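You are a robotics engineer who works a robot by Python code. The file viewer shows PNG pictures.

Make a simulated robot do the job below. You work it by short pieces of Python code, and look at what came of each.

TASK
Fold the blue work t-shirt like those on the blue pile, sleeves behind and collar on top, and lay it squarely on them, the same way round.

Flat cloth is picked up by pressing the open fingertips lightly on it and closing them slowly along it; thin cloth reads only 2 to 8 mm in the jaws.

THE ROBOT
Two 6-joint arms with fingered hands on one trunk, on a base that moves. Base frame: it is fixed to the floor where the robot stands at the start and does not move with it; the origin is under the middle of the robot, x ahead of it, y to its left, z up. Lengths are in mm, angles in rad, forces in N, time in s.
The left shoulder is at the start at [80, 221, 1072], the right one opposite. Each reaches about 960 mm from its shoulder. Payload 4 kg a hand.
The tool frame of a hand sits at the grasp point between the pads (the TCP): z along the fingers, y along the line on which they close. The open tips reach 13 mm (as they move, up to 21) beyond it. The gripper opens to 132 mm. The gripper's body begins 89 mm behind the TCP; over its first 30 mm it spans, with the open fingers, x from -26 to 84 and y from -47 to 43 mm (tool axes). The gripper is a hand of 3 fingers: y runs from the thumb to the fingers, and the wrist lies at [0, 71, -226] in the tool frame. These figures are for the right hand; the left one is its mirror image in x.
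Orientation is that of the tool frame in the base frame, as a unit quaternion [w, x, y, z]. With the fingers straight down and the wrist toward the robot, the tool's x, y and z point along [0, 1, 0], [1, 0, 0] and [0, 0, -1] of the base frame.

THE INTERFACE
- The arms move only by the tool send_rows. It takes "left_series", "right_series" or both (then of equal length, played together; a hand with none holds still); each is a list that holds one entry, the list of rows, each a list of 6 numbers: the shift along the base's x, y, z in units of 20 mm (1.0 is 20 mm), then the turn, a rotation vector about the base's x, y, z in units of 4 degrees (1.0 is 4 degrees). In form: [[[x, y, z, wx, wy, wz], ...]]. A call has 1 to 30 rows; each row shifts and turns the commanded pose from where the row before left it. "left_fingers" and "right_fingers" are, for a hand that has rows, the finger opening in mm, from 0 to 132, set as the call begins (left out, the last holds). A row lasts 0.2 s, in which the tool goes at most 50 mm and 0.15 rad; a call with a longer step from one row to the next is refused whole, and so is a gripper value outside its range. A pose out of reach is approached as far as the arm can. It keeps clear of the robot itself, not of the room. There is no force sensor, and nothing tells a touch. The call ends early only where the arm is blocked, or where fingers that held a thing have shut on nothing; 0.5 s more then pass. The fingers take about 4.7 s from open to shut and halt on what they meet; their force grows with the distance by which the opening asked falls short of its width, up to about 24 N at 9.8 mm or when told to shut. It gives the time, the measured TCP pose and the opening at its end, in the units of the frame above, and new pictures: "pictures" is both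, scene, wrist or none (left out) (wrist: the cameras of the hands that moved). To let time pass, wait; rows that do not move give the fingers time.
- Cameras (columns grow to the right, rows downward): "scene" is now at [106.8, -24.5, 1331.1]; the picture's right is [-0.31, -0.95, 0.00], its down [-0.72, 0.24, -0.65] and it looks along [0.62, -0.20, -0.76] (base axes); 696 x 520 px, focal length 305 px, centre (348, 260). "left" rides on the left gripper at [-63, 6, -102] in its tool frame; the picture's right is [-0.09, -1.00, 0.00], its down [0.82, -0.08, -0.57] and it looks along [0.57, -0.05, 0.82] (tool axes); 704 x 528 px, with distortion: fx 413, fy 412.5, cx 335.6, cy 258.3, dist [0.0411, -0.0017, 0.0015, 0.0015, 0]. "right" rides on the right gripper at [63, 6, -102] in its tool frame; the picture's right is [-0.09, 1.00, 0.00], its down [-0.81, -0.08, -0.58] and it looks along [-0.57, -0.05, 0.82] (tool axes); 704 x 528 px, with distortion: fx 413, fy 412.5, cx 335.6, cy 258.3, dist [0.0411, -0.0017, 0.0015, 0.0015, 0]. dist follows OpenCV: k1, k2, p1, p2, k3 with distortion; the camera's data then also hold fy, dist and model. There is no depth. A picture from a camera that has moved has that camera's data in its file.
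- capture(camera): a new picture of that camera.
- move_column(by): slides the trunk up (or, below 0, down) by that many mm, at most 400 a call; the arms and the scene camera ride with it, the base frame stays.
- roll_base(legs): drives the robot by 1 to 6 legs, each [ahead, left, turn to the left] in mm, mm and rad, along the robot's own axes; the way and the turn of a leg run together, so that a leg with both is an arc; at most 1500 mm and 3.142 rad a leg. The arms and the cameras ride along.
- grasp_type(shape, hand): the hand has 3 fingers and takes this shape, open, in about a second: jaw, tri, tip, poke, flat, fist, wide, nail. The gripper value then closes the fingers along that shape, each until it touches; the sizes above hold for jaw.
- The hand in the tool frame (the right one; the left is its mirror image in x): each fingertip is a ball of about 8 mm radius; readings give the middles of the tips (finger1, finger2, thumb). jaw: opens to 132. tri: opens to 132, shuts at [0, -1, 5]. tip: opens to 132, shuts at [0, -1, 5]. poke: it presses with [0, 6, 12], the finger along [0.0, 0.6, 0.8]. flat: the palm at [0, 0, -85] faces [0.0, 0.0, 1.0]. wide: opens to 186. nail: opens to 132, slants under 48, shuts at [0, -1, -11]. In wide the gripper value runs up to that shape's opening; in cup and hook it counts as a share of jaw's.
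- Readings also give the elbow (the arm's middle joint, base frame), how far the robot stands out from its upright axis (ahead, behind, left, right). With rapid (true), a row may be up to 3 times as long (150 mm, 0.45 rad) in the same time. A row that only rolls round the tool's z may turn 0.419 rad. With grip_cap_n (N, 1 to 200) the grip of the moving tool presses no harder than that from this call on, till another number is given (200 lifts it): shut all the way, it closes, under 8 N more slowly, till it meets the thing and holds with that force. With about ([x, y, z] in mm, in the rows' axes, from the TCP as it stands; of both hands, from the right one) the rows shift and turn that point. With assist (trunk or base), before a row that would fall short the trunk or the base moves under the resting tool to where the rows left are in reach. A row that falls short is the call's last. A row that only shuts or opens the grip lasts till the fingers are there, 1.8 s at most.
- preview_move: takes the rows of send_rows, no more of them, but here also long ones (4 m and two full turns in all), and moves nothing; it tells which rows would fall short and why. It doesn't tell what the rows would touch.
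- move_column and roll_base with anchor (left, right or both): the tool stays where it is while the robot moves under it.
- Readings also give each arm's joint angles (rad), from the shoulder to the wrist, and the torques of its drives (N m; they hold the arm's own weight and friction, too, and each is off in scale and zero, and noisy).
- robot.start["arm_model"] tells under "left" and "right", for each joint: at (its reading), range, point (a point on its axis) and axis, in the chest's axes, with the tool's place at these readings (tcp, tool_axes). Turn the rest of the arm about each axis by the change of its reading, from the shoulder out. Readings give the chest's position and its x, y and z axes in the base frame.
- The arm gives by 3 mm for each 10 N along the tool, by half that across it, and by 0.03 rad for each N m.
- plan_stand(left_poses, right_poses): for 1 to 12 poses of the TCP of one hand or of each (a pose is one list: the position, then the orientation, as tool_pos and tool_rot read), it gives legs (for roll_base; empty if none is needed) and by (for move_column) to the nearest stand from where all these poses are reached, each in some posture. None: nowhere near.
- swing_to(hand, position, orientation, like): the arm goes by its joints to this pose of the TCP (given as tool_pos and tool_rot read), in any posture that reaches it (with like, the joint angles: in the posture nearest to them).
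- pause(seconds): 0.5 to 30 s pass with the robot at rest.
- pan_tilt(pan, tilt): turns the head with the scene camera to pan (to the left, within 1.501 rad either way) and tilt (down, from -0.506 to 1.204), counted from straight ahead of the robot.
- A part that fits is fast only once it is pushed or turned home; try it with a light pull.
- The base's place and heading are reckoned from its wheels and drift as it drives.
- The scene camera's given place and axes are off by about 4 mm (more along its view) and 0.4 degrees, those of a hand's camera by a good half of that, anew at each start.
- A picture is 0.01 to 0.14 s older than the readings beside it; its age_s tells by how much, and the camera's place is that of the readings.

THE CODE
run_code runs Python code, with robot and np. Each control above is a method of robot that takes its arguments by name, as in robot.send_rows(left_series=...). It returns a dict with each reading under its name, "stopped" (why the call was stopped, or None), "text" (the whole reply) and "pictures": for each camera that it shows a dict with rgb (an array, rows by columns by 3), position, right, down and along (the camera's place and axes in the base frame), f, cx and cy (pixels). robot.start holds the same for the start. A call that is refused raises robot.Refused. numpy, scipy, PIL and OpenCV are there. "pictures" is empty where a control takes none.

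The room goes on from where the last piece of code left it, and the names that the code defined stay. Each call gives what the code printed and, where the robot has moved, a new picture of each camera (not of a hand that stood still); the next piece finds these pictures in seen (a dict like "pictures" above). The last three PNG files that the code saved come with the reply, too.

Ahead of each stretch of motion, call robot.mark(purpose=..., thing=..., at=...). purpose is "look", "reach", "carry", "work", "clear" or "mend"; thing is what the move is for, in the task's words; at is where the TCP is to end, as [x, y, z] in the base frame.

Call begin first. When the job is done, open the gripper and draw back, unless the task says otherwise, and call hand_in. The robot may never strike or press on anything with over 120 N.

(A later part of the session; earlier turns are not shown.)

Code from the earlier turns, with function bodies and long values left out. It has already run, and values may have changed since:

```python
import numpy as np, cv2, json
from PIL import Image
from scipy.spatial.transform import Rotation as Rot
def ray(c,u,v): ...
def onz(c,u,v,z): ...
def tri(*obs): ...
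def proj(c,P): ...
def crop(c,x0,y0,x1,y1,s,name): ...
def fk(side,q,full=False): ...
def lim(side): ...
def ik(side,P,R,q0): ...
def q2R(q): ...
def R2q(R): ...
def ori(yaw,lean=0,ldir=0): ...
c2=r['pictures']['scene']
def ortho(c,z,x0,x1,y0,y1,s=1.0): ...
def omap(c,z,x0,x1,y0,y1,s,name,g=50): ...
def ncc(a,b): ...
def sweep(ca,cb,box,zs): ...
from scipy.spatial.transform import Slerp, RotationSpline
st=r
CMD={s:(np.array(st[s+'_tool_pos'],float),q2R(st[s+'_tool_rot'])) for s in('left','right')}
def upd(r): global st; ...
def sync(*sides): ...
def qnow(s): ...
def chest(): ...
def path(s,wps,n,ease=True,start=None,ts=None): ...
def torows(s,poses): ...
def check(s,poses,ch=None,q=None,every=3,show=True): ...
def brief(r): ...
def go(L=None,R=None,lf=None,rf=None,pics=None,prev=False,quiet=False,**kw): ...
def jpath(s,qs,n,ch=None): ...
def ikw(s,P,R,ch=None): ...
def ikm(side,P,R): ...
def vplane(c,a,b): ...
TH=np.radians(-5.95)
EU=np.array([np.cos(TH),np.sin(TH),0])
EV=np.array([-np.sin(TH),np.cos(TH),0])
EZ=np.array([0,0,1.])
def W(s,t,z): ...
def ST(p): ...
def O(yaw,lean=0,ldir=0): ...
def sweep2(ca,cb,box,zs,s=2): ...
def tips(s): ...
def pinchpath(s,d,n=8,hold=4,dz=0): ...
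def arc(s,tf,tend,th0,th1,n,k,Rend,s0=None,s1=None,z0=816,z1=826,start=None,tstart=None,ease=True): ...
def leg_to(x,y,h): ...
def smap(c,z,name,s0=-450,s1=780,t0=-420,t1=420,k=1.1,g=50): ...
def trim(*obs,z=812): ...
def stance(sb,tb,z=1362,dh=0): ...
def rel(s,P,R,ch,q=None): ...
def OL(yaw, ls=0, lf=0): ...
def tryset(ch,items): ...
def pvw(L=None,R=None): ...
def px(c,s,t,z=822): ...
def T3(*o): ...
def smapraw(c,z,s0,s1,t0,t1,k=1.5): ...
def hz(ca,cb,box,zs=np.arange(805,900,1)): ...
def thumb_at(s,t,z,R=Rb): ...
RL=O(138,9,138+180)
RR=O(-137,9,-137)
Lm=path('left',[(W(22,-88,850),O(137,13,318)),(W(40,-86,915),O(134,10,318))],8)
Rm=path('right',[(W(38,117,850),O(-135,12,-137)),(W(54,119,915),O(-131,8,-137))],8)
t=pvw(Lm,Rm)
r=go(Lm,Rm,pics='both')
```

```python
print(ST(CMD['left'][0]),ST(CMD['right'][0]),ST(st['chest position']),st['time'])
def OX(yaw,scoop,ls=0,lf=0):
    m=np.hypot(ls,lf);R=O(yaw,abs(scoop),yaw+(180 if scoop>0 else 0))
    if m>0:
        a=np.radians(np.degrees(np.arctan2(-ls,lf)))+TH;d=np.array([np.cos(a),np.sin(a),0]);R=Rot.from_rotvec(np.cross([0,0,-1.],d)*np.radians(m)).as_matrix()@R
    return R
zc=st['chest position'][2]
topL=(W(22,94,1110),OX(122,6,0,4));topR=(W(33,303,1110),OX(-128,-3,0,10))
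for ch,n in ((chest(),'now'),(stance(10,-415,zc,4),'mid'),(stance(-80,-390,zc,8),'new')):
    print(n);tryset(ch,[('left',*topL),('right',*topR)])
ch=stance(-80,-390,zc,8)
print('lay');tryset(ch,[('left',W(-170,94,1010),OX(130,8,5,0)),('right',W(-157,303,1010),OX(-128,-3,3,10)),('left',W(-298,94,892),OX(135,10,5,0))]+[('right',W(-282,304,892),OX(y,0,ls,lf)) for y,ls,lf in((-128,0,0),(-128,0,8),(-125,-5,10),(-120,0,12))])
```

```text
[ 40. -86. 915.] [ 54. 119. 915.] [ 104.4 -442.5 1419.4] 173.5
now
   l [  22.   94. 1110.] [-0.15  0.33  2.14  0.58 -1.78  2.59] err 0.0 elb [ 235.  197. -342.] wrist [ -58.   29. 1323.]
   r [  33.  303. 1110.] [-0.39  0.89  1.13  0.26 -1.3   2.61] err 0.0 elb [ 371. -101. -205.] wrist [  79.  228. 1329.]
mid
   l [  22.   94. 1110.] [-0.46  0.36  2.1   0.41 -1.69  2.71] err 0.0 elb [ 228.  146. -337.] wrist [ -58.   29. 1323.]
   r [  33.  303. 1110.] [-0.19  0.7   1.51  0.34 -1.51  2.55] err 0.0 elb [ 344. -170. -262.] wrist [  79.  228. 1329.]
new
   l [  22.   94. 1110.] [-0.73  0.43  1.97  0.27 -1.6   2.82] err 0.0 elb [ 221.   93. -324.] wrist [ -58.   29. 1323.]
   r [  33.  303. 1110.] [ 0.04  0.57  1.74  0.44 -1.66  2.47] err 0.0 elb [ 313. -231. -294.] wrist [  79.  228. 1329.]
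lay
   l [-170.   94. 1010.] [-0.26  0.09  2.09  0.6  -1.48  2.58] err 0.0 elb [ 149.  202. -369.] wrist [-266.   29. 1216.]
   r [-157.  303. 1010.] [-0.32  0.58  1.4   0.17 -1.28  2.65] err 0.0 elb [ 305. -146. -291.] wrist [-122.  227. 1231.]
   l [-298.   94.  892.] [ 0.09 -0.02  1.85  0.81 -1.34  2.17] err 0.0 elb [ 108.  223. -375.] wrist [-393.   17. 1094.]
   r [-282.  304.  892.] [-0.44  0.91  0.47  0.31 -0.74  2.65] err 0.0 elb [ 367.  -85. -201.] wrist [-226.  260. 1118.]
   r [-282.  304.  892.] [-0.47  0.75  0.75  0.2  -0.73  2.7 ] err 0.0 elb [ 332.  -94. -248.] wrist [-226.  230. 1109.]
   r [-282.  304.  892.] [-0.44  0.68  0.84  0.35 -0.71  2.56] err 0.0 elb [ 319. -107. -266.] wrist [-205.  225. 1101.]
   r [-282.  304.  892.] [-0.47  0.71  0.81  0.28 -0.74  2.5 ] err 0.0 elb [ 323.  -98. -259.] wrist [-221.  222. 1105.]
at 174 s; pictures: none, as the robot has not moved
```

```python
Lm=path('left',[(W(56,-65,1000),OX(128,8,0,2)),(W(55,-5,1078),OX(124,7,0,4)),(W(40,60,1105),OX(122,6,0,4)),(W(26,94,1110),OX(122,6,0,4))],18)
Rm=path('right',[(W(68,141,1000),OX(-129,-6,0,3)),(W(66,202,1078),OX(-128,-4,0,7)),(W(51,268,1105),OX(-128,-3,0,9)),(W(37,302,1110),OX(-128,-3,0,10))],18)
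o=check('left',Lm,every=5)+check('right',Rm,every=5)
t=pvw(Lm,Rm);print(t);assert 'fall short' not in t
robot.mark(purpose="carry",thing="folded blue t-shirt to the blue pile",at=[float(x) for x in Rm[-1][0]])
r=go(Lm,Rm,pics='both')
```

```text
l 0 [690. 138. 924.] [-0.39 -0.42  2.31  0.36 -1.09  2.68] err 0.0 elb [ 324.  380. 1061.] wr [ 621.  222. 1134.]
l 5 [707. 122. 997.] [-0.39 -0.25  2.42  0.37 -1.39  2.69] err 0.0 elb [ 377.  352. 1047.] wr [ 646.  209. 1208.]
l 10 [ 771.  117. 1080.] [-0.3   0.07  2.4   0.47 -1.7   2.68] err 0.0 elb [ 486.  300. 1048.] wr [ 710.  204. 1291.]
l 15 [ 851.  129. 1108.] [-0.19  0.3   2.19  0.56 -1.78  2.62] err 0.0 elb [ 567.  283. 1072.] wr [ 795.  215. 1321.]
l 17 [ 870.  135. 1110.] [-0.16  0.33  2.14  0.58 -1.78  2.59] err 0.0 elb [ 581.  284. 1078.] wr [ 814.  221. 1323.]
r 0 [892. 103. 924.] [-0.47  0.39  1.49  0.21 -1.36  2.78] err 0.0 elb [ 551.  -49. 1088.] wr [ 864.   74. 1157.]
r 5 [911.  89. 997.] [-0.44  0.44  1.63  0.22 -1.48  2.74] err 0.0 elb [ 567.  -50. 1097.] wr [ 867.   57. 1227.]
r 10 [ 976.   84. 1080.] [-0.4   0.62  1.57  0.25 -1.52  2.68] err 0.0 elb [ 622.  -41. 1137.] wr [ 910.   48. 1304.]
r 15 [1057.   97. 1108.] [-0.38  0.83  1.25  0.26 -1.37  2.62] err 0.0 elb [ 674.  -30. 1194.] wr [ 979.   58. 1328.]
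r 17 [1076.  103. 1110.] [-0.38  0.88  1.15  0.26 -1.31  2.6 ] err 0.0 elb [ 685.  -26. 1211.] wr [ 996.   65. 1329.]
every row is in reach
t 181.1 stopped None
  left [870.5, 135.3, 1109.3] dev [ 0.7 -0.1 -0.7] rot dev 0.005 w 2.5 [[-12.3, 4.2, 4.9], [12.6, 0.7, 5.8], [0.0, -16.0, 4.4]] 
     q [-0.166, 0.33, 0.0, 2.152, 0.572, -1.778, 2.597] tau [-0.72, 13.93, 0.95, 7.01, 0.35, 0.71, -0.12]
  right [1075.4, 103.3, 1110.1] dev [-0.1  0.4  0.1] rot dev 0.006 w 3.4 [[11.3, 11.0, 5.9], [-12.1, 9.6, 5.0], [0.6, -9.1, 3.2]] 
     q [-0.389, 0.874, 0.0, 1.173, 0.251, -1.321, 2.608] tau [-0.07, 23.69, -0.66, 7.47, 0.11, 0.7, 0.04]
at 181 s; pictures: scene, right, left
```

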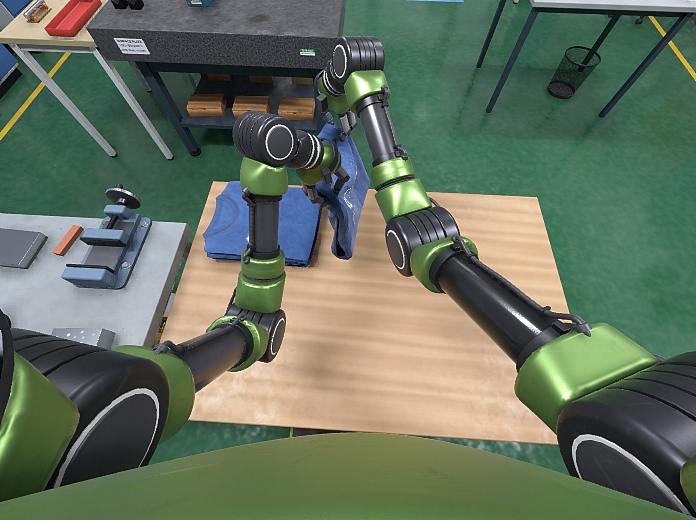

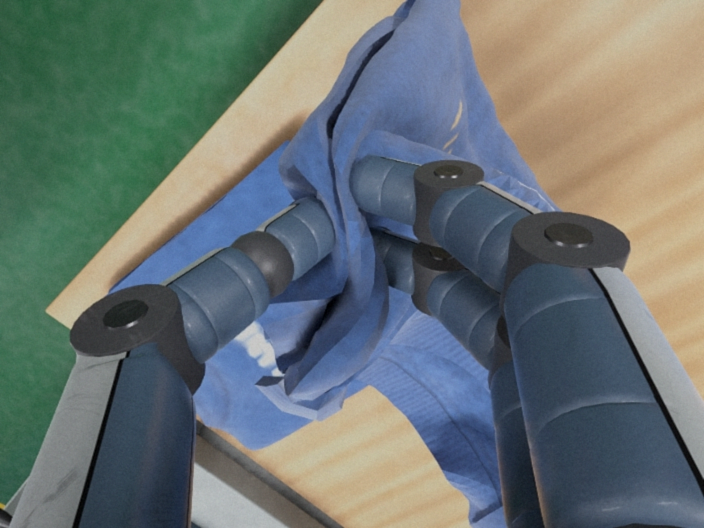

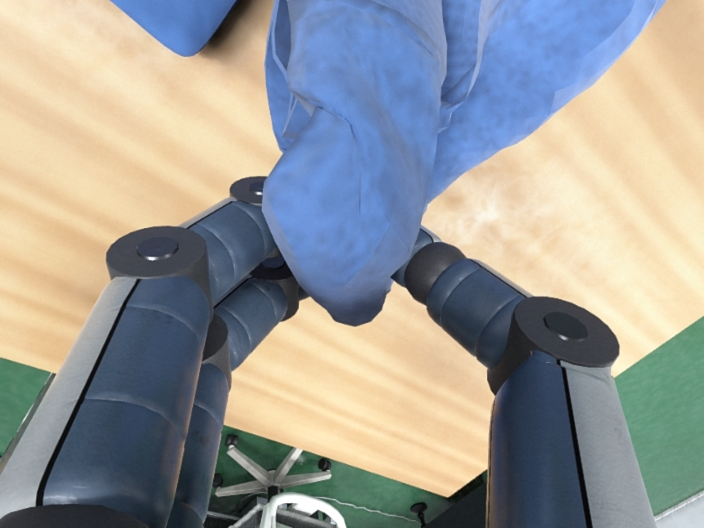

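```python
cA=seen['scene'];lB=seen['left']
b=W(-78,-392,0);lg=leg_to(b[0],b[1],TH+np.radians(8));print(lg)
r=upd(robot.roll_base(legs=[lg],anchor='both'));brief(r);sync();print(ST(r['chest position']),r['robot x, y, heading'],ST(CMD['left'][0]),ST(CMD['right'][0]))
c20=r['pictures']['scene'];smap(c20,858,'a.png',s0=-460,s1=200,t0=-100,t1=420,k=1.9,g=20);crop(cA,290,90,410,280,5,'b.png');crop(c20,250,100,520,330,4,'c.png')
```

```text
[64.2499713579041, 180.25967635404075, 0.13177924966588375]
t 185.1 stopped None
  left [869.2, 135.0, 1109.4] dev [-0.6 -0.4 -0.6] rot dev 0.009 w 2.5 [[-12.3, 4.2, 4.9], [12.6, 0.7, 5.8], [0.0, -16.0, 4.4]] 
     q [-0.497, 0.363, 0.0, 2.098, 0.391, -1.688, 2.737] tau [-0.34, 15.27, 0.9, 6.66, 0.43, 0.71, -0.16]
  right [1074.7, 103.2, 1109.4] dev [-0.8  0.3 -0.6] rot dev 0.005 w 3.4 [[11.3, 11.0, 5.9], [-12.1, 9.6, 5.0], [0.6, -9.1, 3.2]] 
     q [-0.173, 0.675, 0.0, 1.559, 0.339, -1.538, 2.545] tau [-0.63, 20.38, -1.02, 7.38, 0.13, 0.73, 0.04]
[   5.4 -410.5 1419.4] [366.6, 210.9, -0.022] [  26.5   93.4 1109.4] [  36.8  301.1 1109.4]
at 185 s; pictures: scene, a.png, b.png, c.png
```

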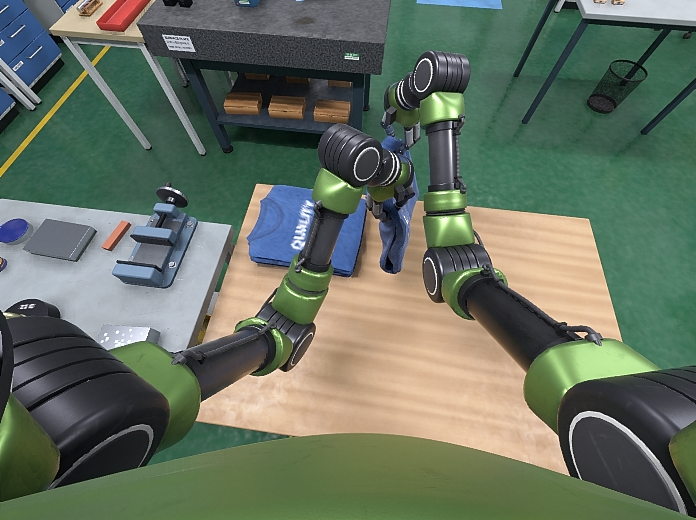

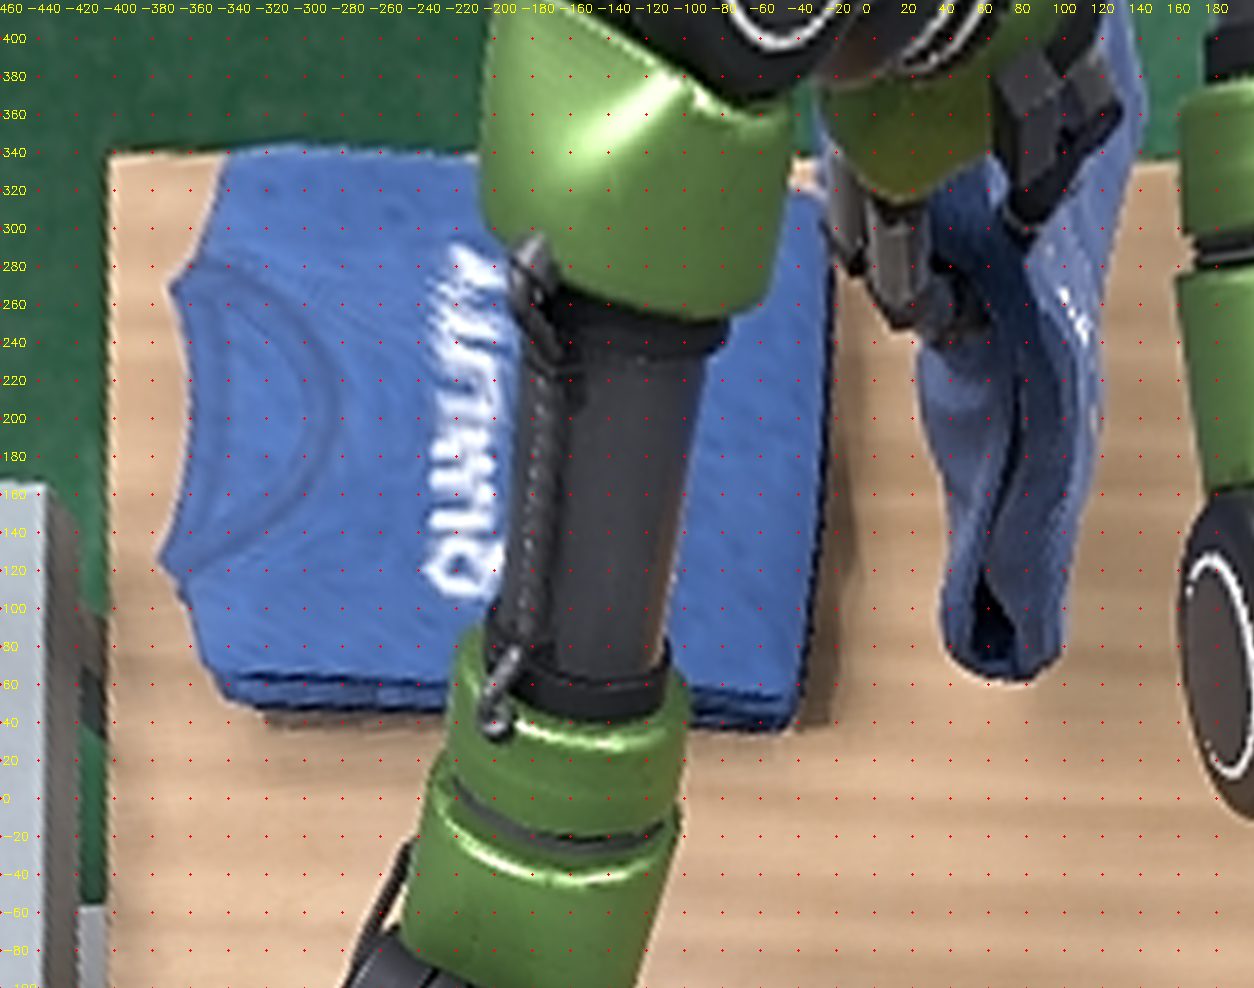

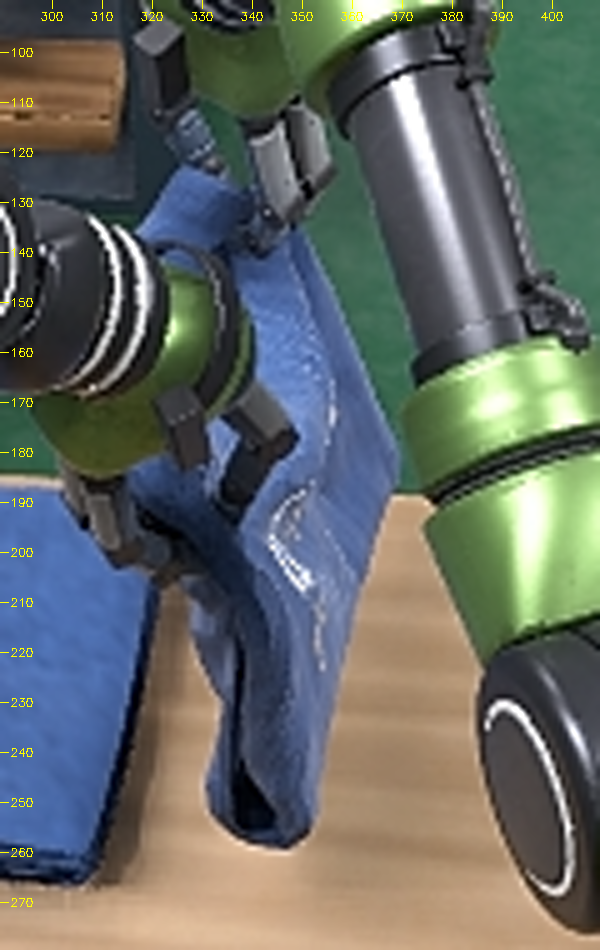

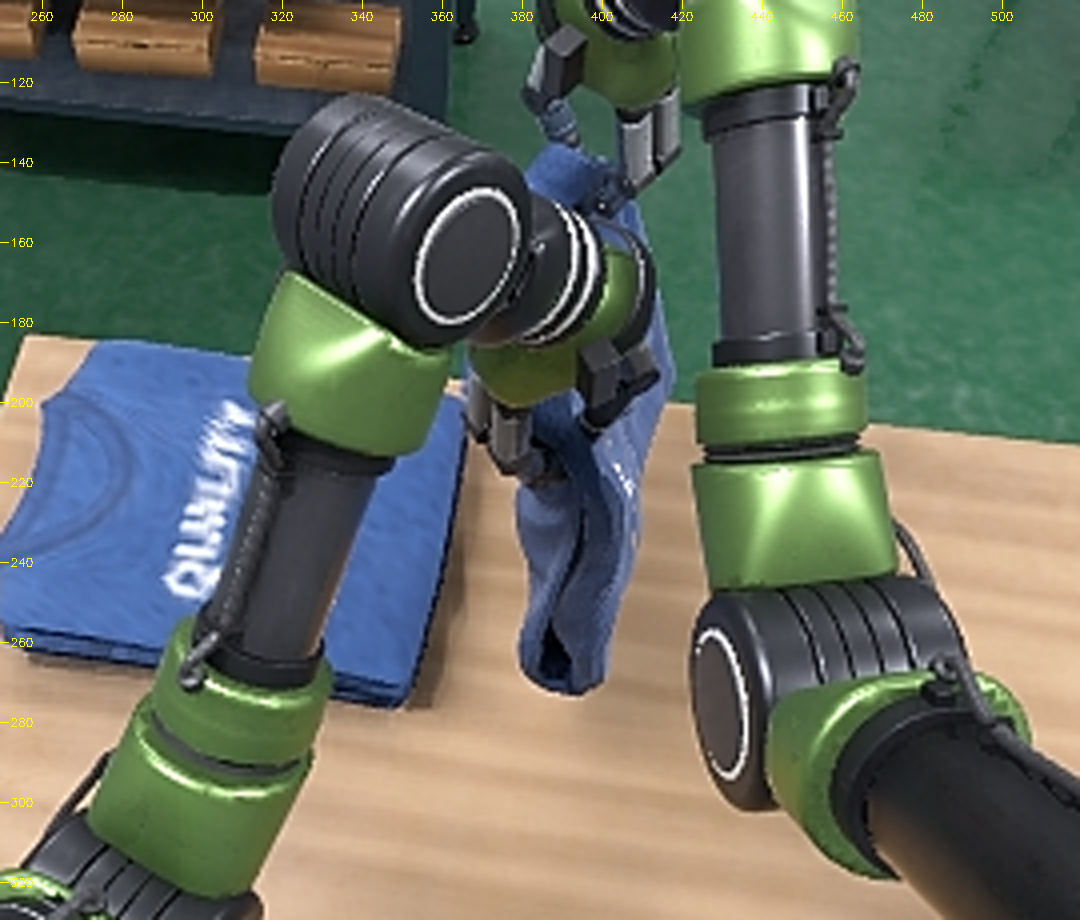

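```python
print(r['text'])
print('tail near',T3((cA,342,259),(c20,390,273.5)))
ch=chest()
for z in (0,-60,-100):
    print(z);tryset((ch[0]+EZ*z,ch[1]),[('right',W(-282,304,892),OX(y,0,ls,lf)) for y,ls,lf in((-122,0,10),(-120,-8,14),(-120,-12,20))])
```

```text
time: 185.1
left_tool_pos: [869.2, 135.0, 1109.4]
left_tool_rot: [0.042, -0.226, 0.971, -0.06]
left_grip_width: 2.5
left_shape: jaw
left_fingertips: [[-12.3, 4.2, 4.9], [12.6, 0.7, 5.8], [0.0, -16.0, 4.4]]
left_joint angles: [-0.497, 0.363, 0.0, 2.098, 0.391, -1.688, 2.737]
left_joint torques: [-0.34, 15.27, 0.9, 6.66, 0.43, 0.71, -0.16]
left_elbow: [598.0, 343.0, 1083.0]
right_tool_pos: [1074.7, 103.2, 1109.4]
right_tool_rot: [0.002, 0.924, -0.374, 0.075]
right_grip_width: 3.4
right_shape: jaw
right_fingertips: [[11.3, 11.0, 5.9], [-12.1, 9.6, 5.0], [0.6, -9.1, 3.2]]
right_joint angles: [-0.173, 0.675, 0.0, 1.559, 0.339, -1.538, 2.545]
right_joint torques: [-0.63, 20.38, -1.02, 7.38, 0.13, 0.73, 0.04]
right_elbow: [701.0, 25.0, 1150.0]
trunk travel left (down, up): [-672.0, 168.0]
robot x, y, heading: [366.6, 210.9, -0.022]
stands out: [760.0, 290.0, 320.0, 300.0]
chest position: [370.2, 208.2, 1419.4]
chest axes: [[0.9996, -0.0269, -0.0029], [0.0269, 0.9996, 0.0007], [0.0029, -0.0008, 1.0]]
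head pan, tilt: [0.049, 1.098]
cut short: leg 1
tail near (array([ 63.7,  33.6, 915.8]), [0.6, 0.6])
0
   r [-282.  304.  892.] [-0.6   1.04  0.21  0.32 -0.41  2.51] err 40.7 elb [ 360.  -26. -157.] wrist [-193.  192. 1117.]
   r [-282.  304.  892.] [-0.58  1.01  0.21  0.71 -0.33  2.13] err 24.5 elb [ 361.  -36. -167.] wrist [-176.  195. 1098.]
   r [-282.  304.  892.] [-0.58  0.98  0.21  1.06 -0.24  1.76] err 12.3 elb [ 356.  -38. -177.] wrist [-170.  186. 1078.]
-60
   r [-282.  304.  892.] [-0.61  1.12  0.21  0.26 -0.52  2.58] err 20.2 elb [ 369.  -20. -129.] wrist [-207.  210. 1110.]
   r [-282.  304.  892.] [-0.58  1.09  0.21  0.56 -0.42  2.29] err 2.0 elb [ 371.  -29. -139.] wrist [-190.  214. 1092.]
   r [-282.  304.  892.] [-0.58  0.87  0.6   0.5  -0.46  2.35] err 0.0 elb [ 339.  -50. -211.] wrist [-178.  196. 1075.]
-100
   r [-282.  304.  892.] [-0.61  1.17  0.21  0.23 -0.59  2.62] err 9.1 elb [ 375.  -16. -109.] wrist [-215.  220. 1108.]
   r [-282.  304.  892.] [-0.58  0.97  0.57  0.37 -0.64  2.51] err 0.0 elb [ 355.  -39. -179.] wrist [-191.  216. 1092.]
   r [-282.  304.  892.] [-0.58  0.84  0.78  0.39 -0.59  2.47] err 0.0 elb [ 333.  -53. -221.] wrist [-177.  196. 1075.]
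at 185 s; pictures: none, as the robot has not moved
```

```python
C,A=chest();C2,A2=stance(-78,-392,C[2],8)
def eq(s,f):
    Cf=C+(C2-C)*f;Af=Slerp([0,1],Rot.from_matrix([A,A2]))(f).as_matrix()
    P,R=CMD[s];return (A@Af.T@(P-Cf)+C,A@Af.T@R)
fs=np.linspace(.125,1,8)
print(pvw([eq('left',f) for f in fs],[eq('right',f) for f in fs]))
im=c2['rgb'].copy()
Cb,Ab=stance(-80,-392,0,4.5)
out=np.array([(232,-160),(232,120),(163,214),(97,235),(-155,225),(-226,159),(-226,-159),(-146,-229),(118,-228),(232,-160)],float)
for z,col in ((0,(255,0,0)),(260,(255,255,0))):
    P=np.array([Cb+Ab@np.array([x,y,0])+EZ*z for x,y in out]);uv=proj(c2,P)
    cv2.polylines(im,[uv.astype(np.int32)],False,col,1)
Image.fromarray(cv2.resize(im[300:,60:480],None,fx=3,fy=3,interpolation=cv2.INTER_CUBIC)).save('a.png')
for tb in (-410,-392):
    tryset(stance(-80,tb,C[2],4.5),[('right',W(-282,304,892),OX(y,0,ls,lf)) for y,ls,lf in((-125,0,6),(-122,-3,10))])
```

```text
left hand would fall short: row 6 (row 6: the arm would meet the other arm; short by 8.0 mm and 0.0 rad; the last pose is in reach with the trunk moved by -200.0 mm; with assist the robot looks for a place from which the rows are in reach)
   r [-282.  304.  892.] [-0.5   1.03  0.21  0.41 -0.53  2.45] err 6.6 elb [ 378.  -59. -160.] wrist [-220.  234. 1114.]
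   r [-282.  304.  892.] [-0.49  0.9   0.44  0.46 -0.58  2.36] err 0.0 elb [ 360.  -72. -201.] wrist [-211.  228. 1104.]
   r [-282.  304.  892.] [-0.51  0.9   0.47  0.32 -0.65  2.56] err 0.0 elb [ 355.  -66. -203.] wrist [-224.  240. 1112.]
   r [-282.  304.  892.] [-0.5   0.79  0.66  0.38 -0.67  2.46] err 0.0 elb [ 335.  -80. -237.] wrist [-211.  228. 1104.]
at 185 s; pictures: scene, a.png
```

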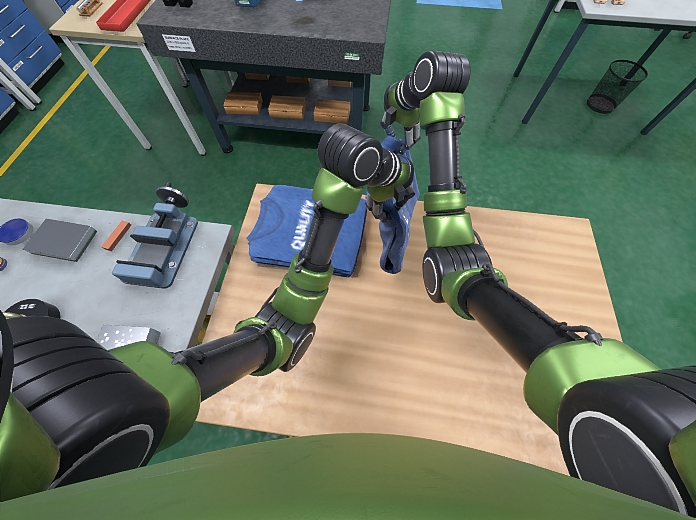

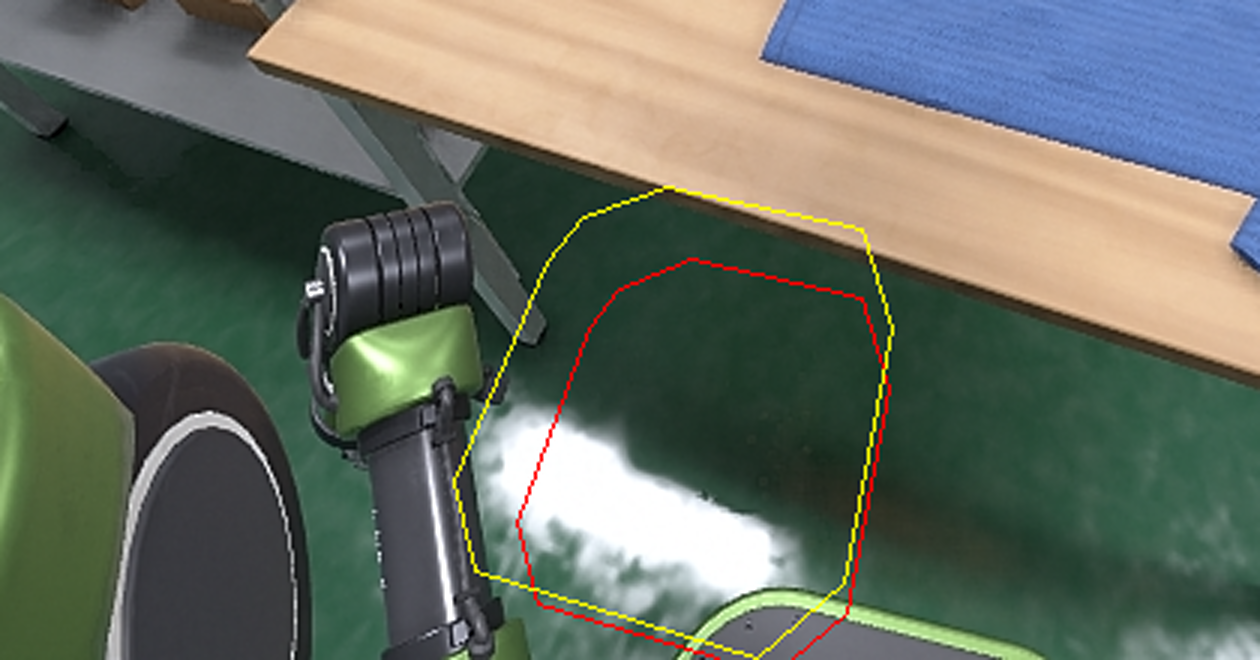

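```python
x0,y0,h0=st['robot x, y, heading'];d=EV*86+EU*10
lg=leg_to(x0+d[0],y0+d[1],h0);print(lg)
robot.mark(purpose="carry",thing="folded blue t-shirt to the blue pile",at=[float(x) for x in CMD['right'][0]+d])
r=upd(robot.roll_base(legs=[lg]));sync();print([x for x in r['text'].split('\n') if 'cut' in x or 'bump' in x],r['stopped'],ST(r['chest position']),r['robot x, y, heading'],ST(CMD['left'][0]),ST(CMD['right'][0]))
c21=r['pictures']['scene'];smap(c21,858,'a.png',s0=-460,s1=200,t0=-100,t1=420,k=1.9,g=20);
```

```text
[16.997517564627465, 84.89454868623889, 0.0]
[] None [ -80.9 -400.2 1419.4] [382.9, 296.9, -0.034] [ -59.2  103.5 1109.5] [ -48.2  311.2 1109.5]
at 187 s; pictures: scene, right, left, a.png
```

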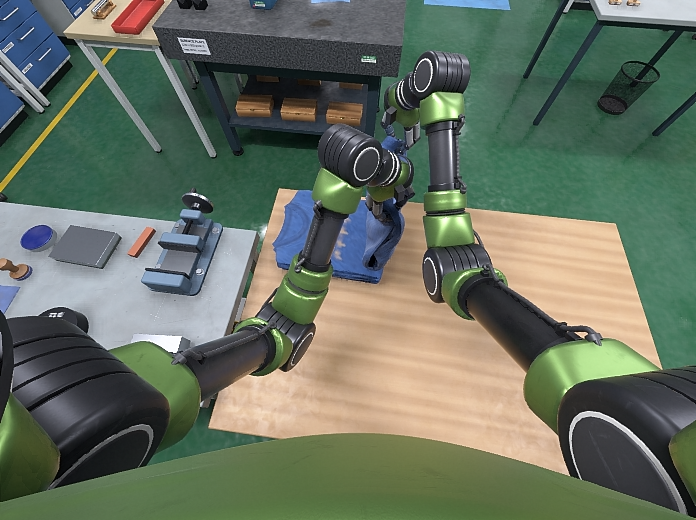

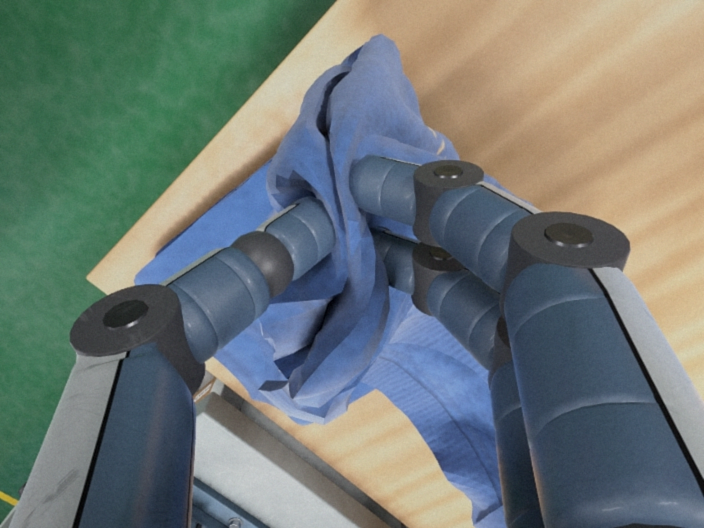

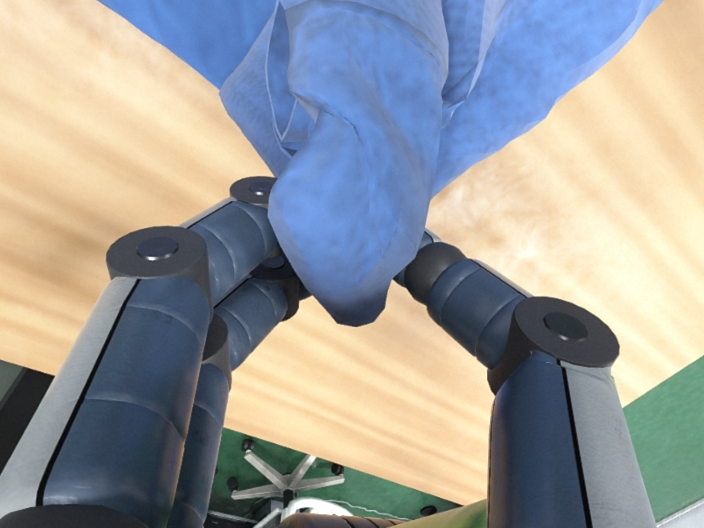

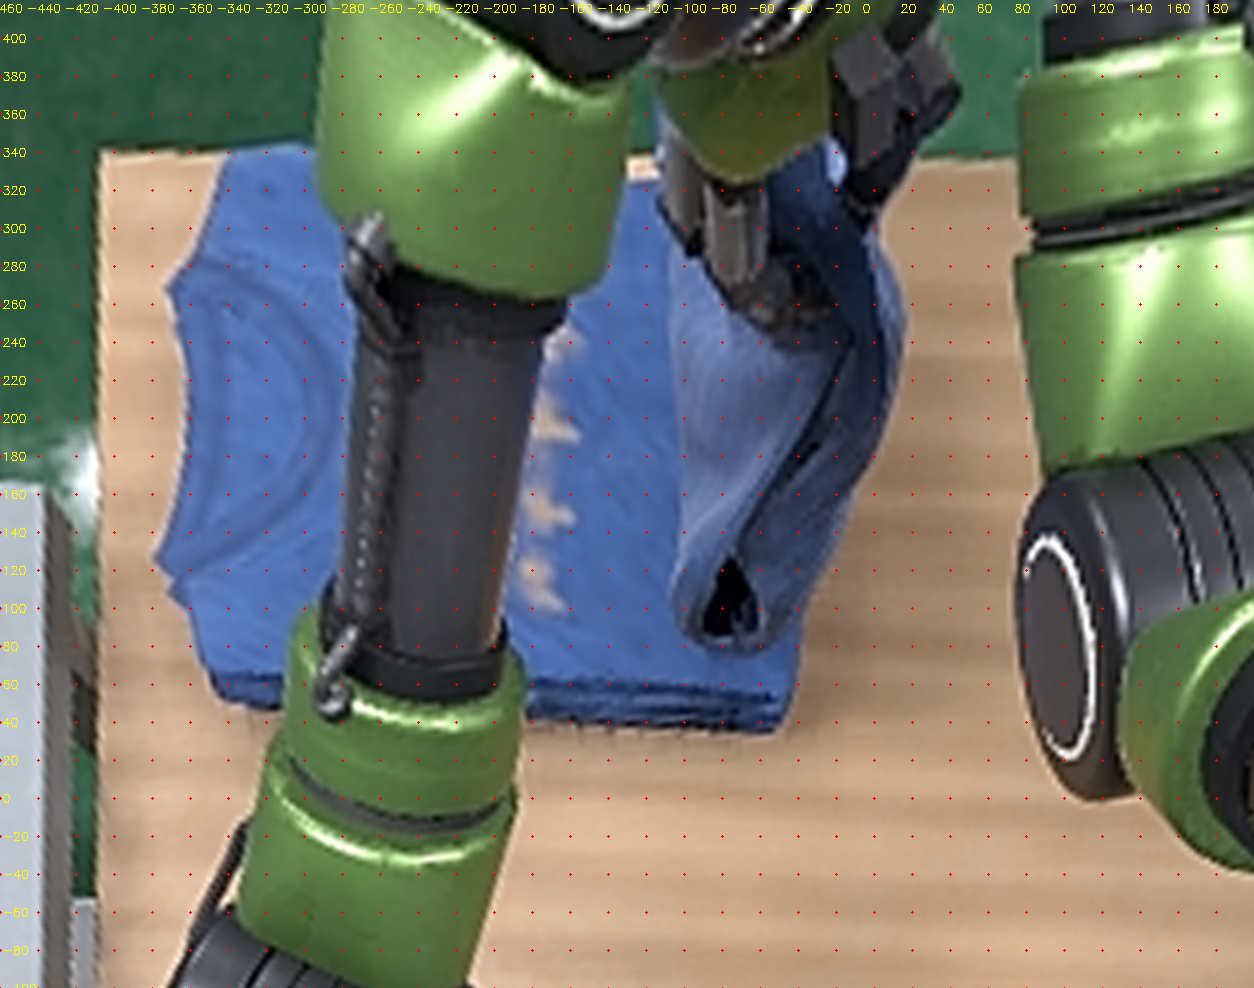

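```python
c22=robot.capture(camera='scene')['pictures']['scene'];l22=robot.capture(camera='left')['pictures']['left'];r22=robot.capture(camera='right')['pictures']['right']
smap(c22,858,'a.png',s0=-460,s1=200,t0=-100,t1=420,k=1.9,g=20);Image.fromarray(l22['rgb']).save('b.png');Image.fromarray(r22['rgb']).save('c.png')
```

```text
at 191 s; pictures: a.png, b.png, c.png
```

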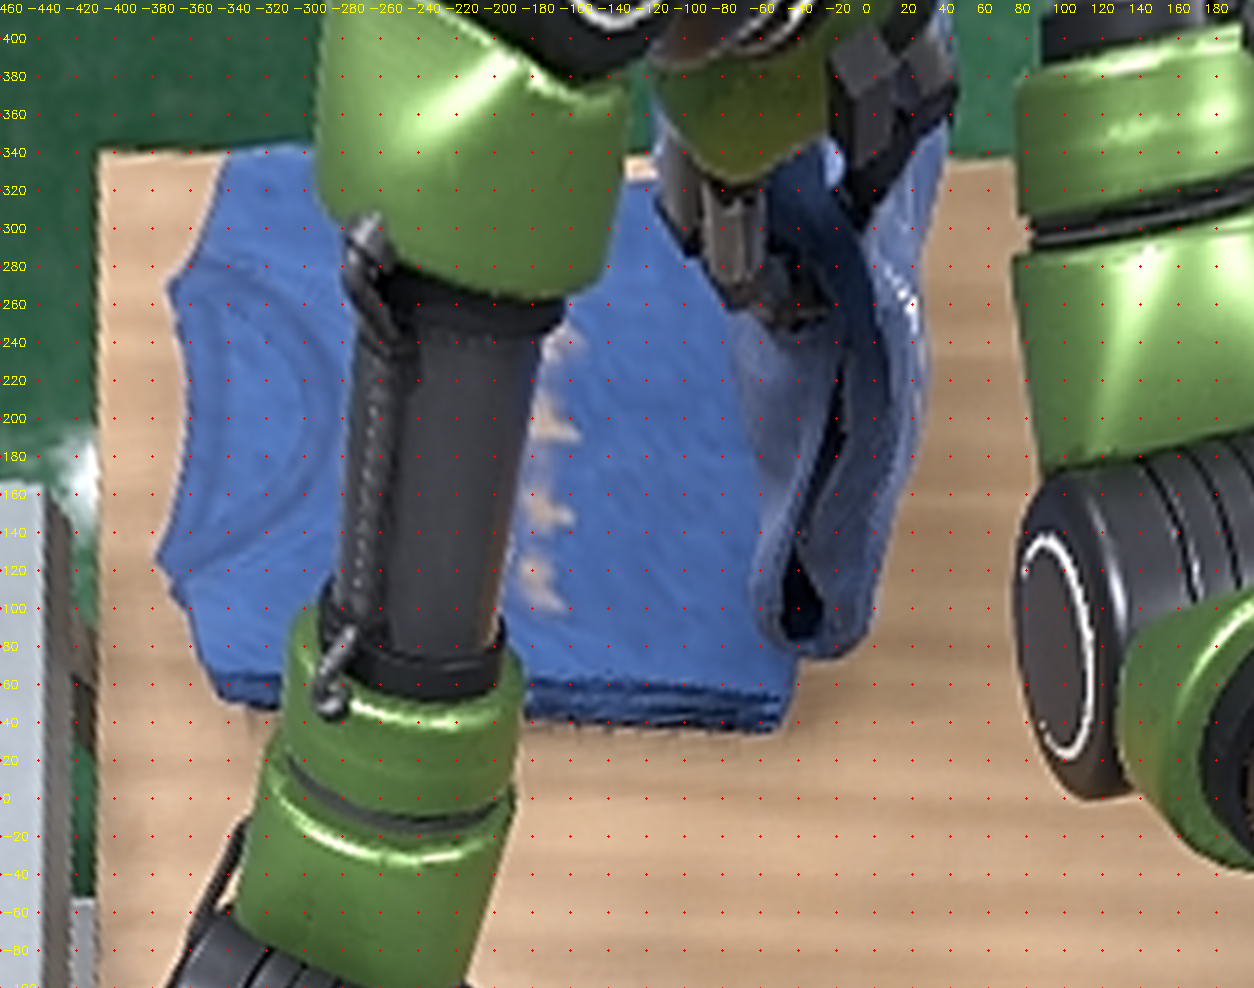

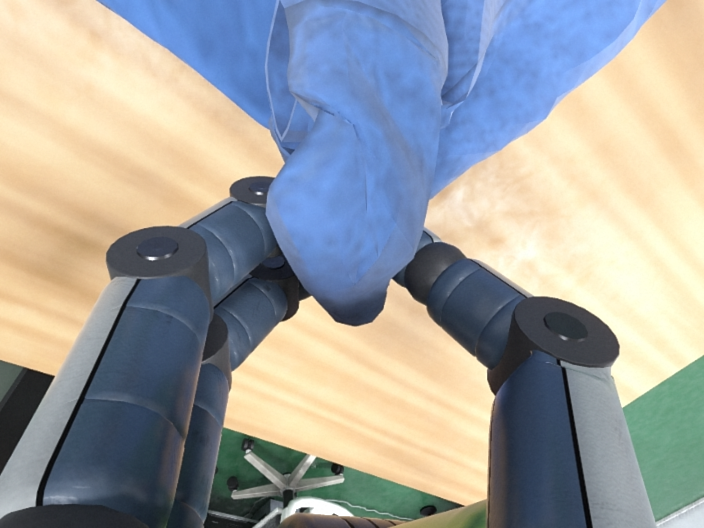

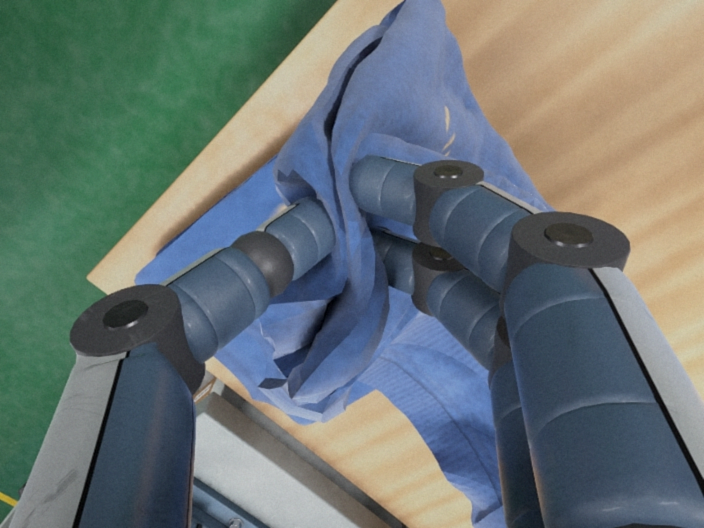

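```python
Lm=path('left',[(W(-64,92,1085),OX(123,6,0,3)),(W(-102,91,1058),OX(125,7,2,2)),(W(-168,92,1008),OX(129,8,5,0)),(W(-240,93,945),OX(133,9,8,0))],18)
Rm=path('right',[(W(-53,300,1085),OX(-128,-3,0,10)),(W(-90,299,1058),OX(-127,-3,0,10)),(W(-155,300,1008),OX(-126,-2,0,10)),(W(-226,302,945),OX(-124,0,0,10))],18)
o=check('left',Lm,every=17)+check('right',Rm,every=17)
t=pvw(Lm,Rm);print(t);assert 'fall short' not in t
robot.mark(purpose="carry",thing="lay the folded blue t-shirt on the blue pile",at=[float(x) for x in Rm[-1][0]])
r=go(Lm,Rm,pics='both');c23=r['pictures']['scene'];smap(c23,875,'a.png',s0=-460,s1=100,t0=-40,t1=420,k=2.1,g=20);
```

```text
l 0 [ 884.  220. 1102.] [-0.5   0.34  2.1   0.39 -1.67  2.73] err 0.0 elb [ 613.  430. 1079.] wr [ 829.  305. 1316.]
l 17 [896. 400. 945.] [ 0.03 -0.01  1.99  0.78 -1.39  2.35] err 0.0 elb [ 507.  512. 1044.] wr [ 836.  513. 1144.]
r 0 [1089.  187. 1102.] [-0.17  0.66  1.56  0.34 -1.53  2.54] err 0.0 elb [ 717.  108. 1145.] wr [1010.  150. 1322.]
r 17 [1103.  364.  945.] [-0.44  0.68  1.03  0.28 -0.94  2.55] err 0.0 elb [ 704.  177. 1151.] wr [1019.  314. 1160.]
every row is in reach
t 196.0 stopped None
  left [896.5, 402.2, 944.3] dev [ 0.1  2.1 -0.7] rot dev 0.006 w 2.5 [[-12.3, 3.4, 4.8], [12.1, 1.8, 5.7], [-0.4, -17.6, 3.9]] 
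     q [0.03, -0.017, 0.0, 1.995, 0.773, -1.382, 2.358] tau [-0.38, 9.57, 0.88, 8.46, 0.66, 0.49, -0.11]
  right [1102.1, 366.7, 945.2] dev [-0.7  2.2  0.2] rot dev 0.004 w 3.4 [[11.3, 11.0, 5.9], [-12.1, 9.6, 5.0], [0.6, -9.1, 3.2]] 
     q [-0.442, 0.675, 0.0, 1.04, 0.274, -0.955, 2.559] tau [-0.93, 21.12, -1.19, 8.64, 0.06, 0.62, 0.14]
at 196 s; pictures: scene, right, left, a.png
```

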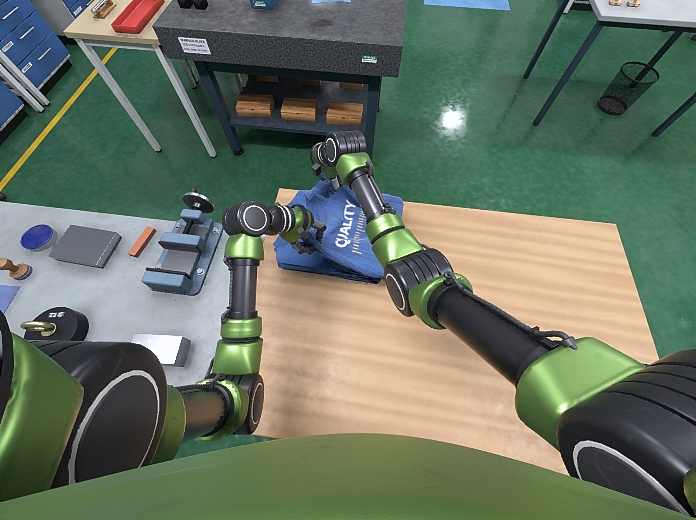

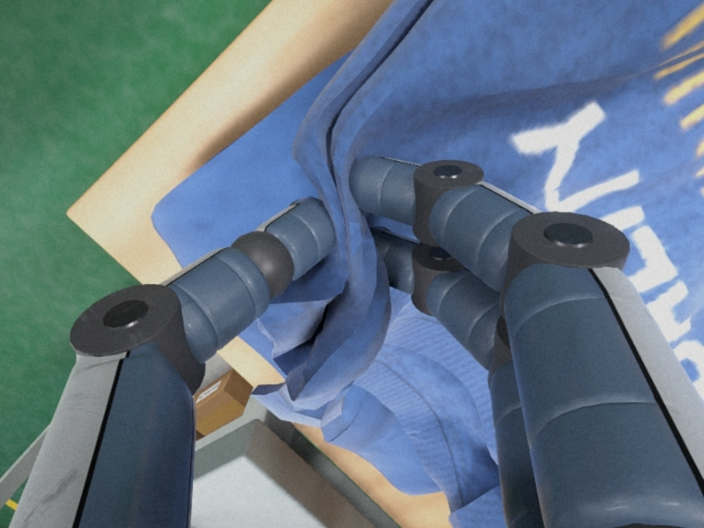

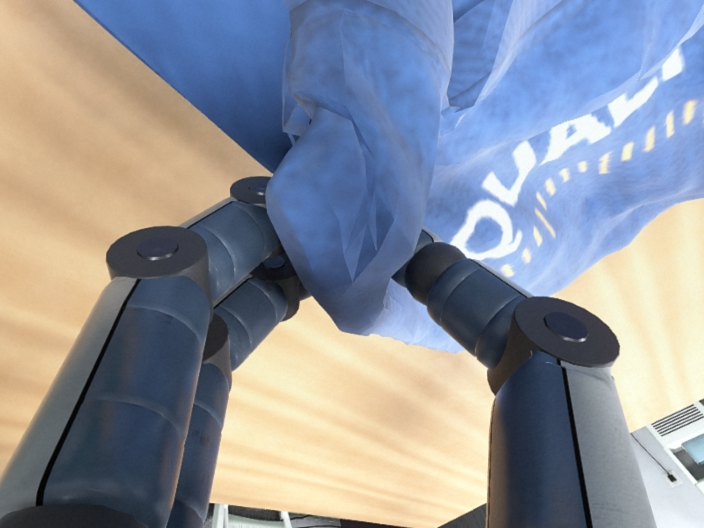

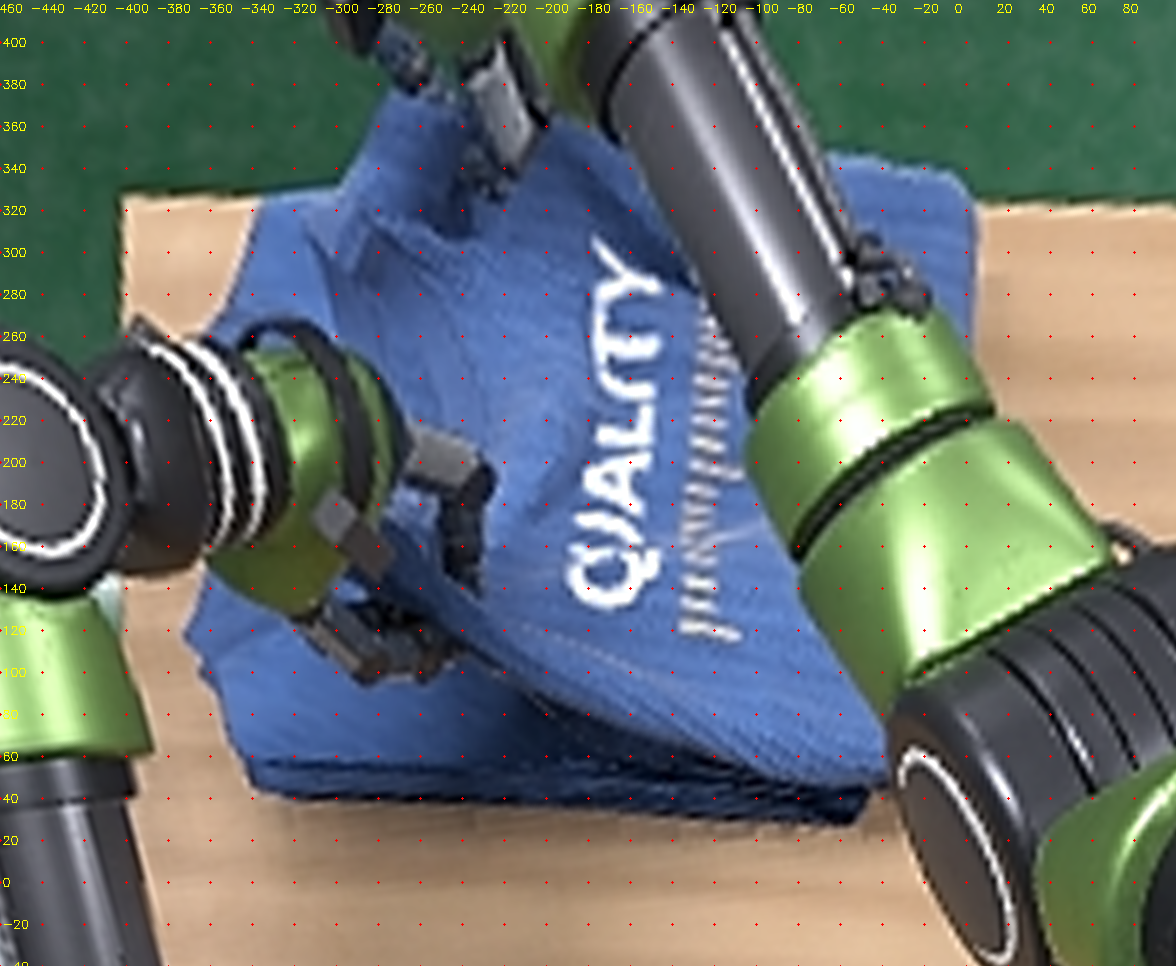

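```python
l23=seen['left'];r23=seen['right']
Lm=path('left',[(W(-272,93,918),OX(135,10,7,0)),(W(-289,93,893),OX(136,12,4,0))],9)
Rm=path('right',[(W(-258,303,918),OX(-124,0,0,9)),(W(-275,304,893),OX(-125,0,0,8))],9)
o=check('left',Lm,every=8)+check('right',Rm,every=8)
t=pvw(Lm,Rm);print(t);assert 'fall short' not in t
robot.mark(purpose="carry",thing="lay the folded blue t-shirt on the blue pile",at=[float(x) for x in Rm[-1][0]])
r=go(Lm,Rm,pics='both');c24=r['pictures']['scene'];l24=r['pictures']['left'];r24=r['pictures']['right'];smap(c24,875,'a.png',s0=-460,s1=100,t0=-40,t1=420,k=2.1,g=20);smap(r24,858,'b.png',s0=-420,s1=-160,t0=180,t1=400,k=4,g=20);smap(r23,858,'c.png',s0=-420,s1=-160,t0=180,t1=400,k=4,g=20);
```

```text
l 0 [897. 404. 942.] [ 0.03 -0.01  1.99  0.78 -1.38  2.35] err 0.0 elb [ 506.  514. 1044.] wr [ 836.  516. 1141.]
l 8 [901. 449. 893.] [ 0.13 -0.06  1.89  0.8  -1.3   2.18] err 0.0 elb [ 490.  516. 1043.] wr [ 828.  552. 1093.]
r 0 [1103.  369.  942.] [-0.44  0.69  1.01  0.28 -0.93  2.55] err 0.0 elb [ 705.  180. 1153.] wr [1020.  318. 1158.]
r 8 [1110.  413.  893.] [-0.5   0.87  0.54  0.31 -0.66  2.54] err 0.0 elb [ 738.  213. 1205.] wr [1033.  363. 1111.]
every row is in reach
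t 202.0 stopped None
  left [901.2, 451.1, 892.5] dev [-0.3  2.3 -0.5] rot dev 0.004 w 2.5 [[-12.1, 2.7, 4.7], [12.1, 1.8, 5.7], [-0.4, -17.6, 3.9]] 
     q [0.14, -0.059, 0.0, 1.89, 0.805, -1.299, 2.182] tau [-0.48, 8.41, 0.91, 8.55, 0.52, 0.48, -0.13]
  right [1109.6, 415.5, 893.1] dev [-0.3  2.5  0.1] rot dev 0.004 w 3.4 [[12.0, 10.3, 5.7], [-12.1, 9.6, 5.0], [0.6, -9.1, 3.2]] 
     q [-0.504, 0.859, 0.0, 0.555, 0.295, -0.663, 2.557] tau [-1.53, 23.97, -1.16, 7.81, 0.13, 0.69, 0.25]
at 202 s; pictures: scene, right, left, a.png, b.png, c.png
```

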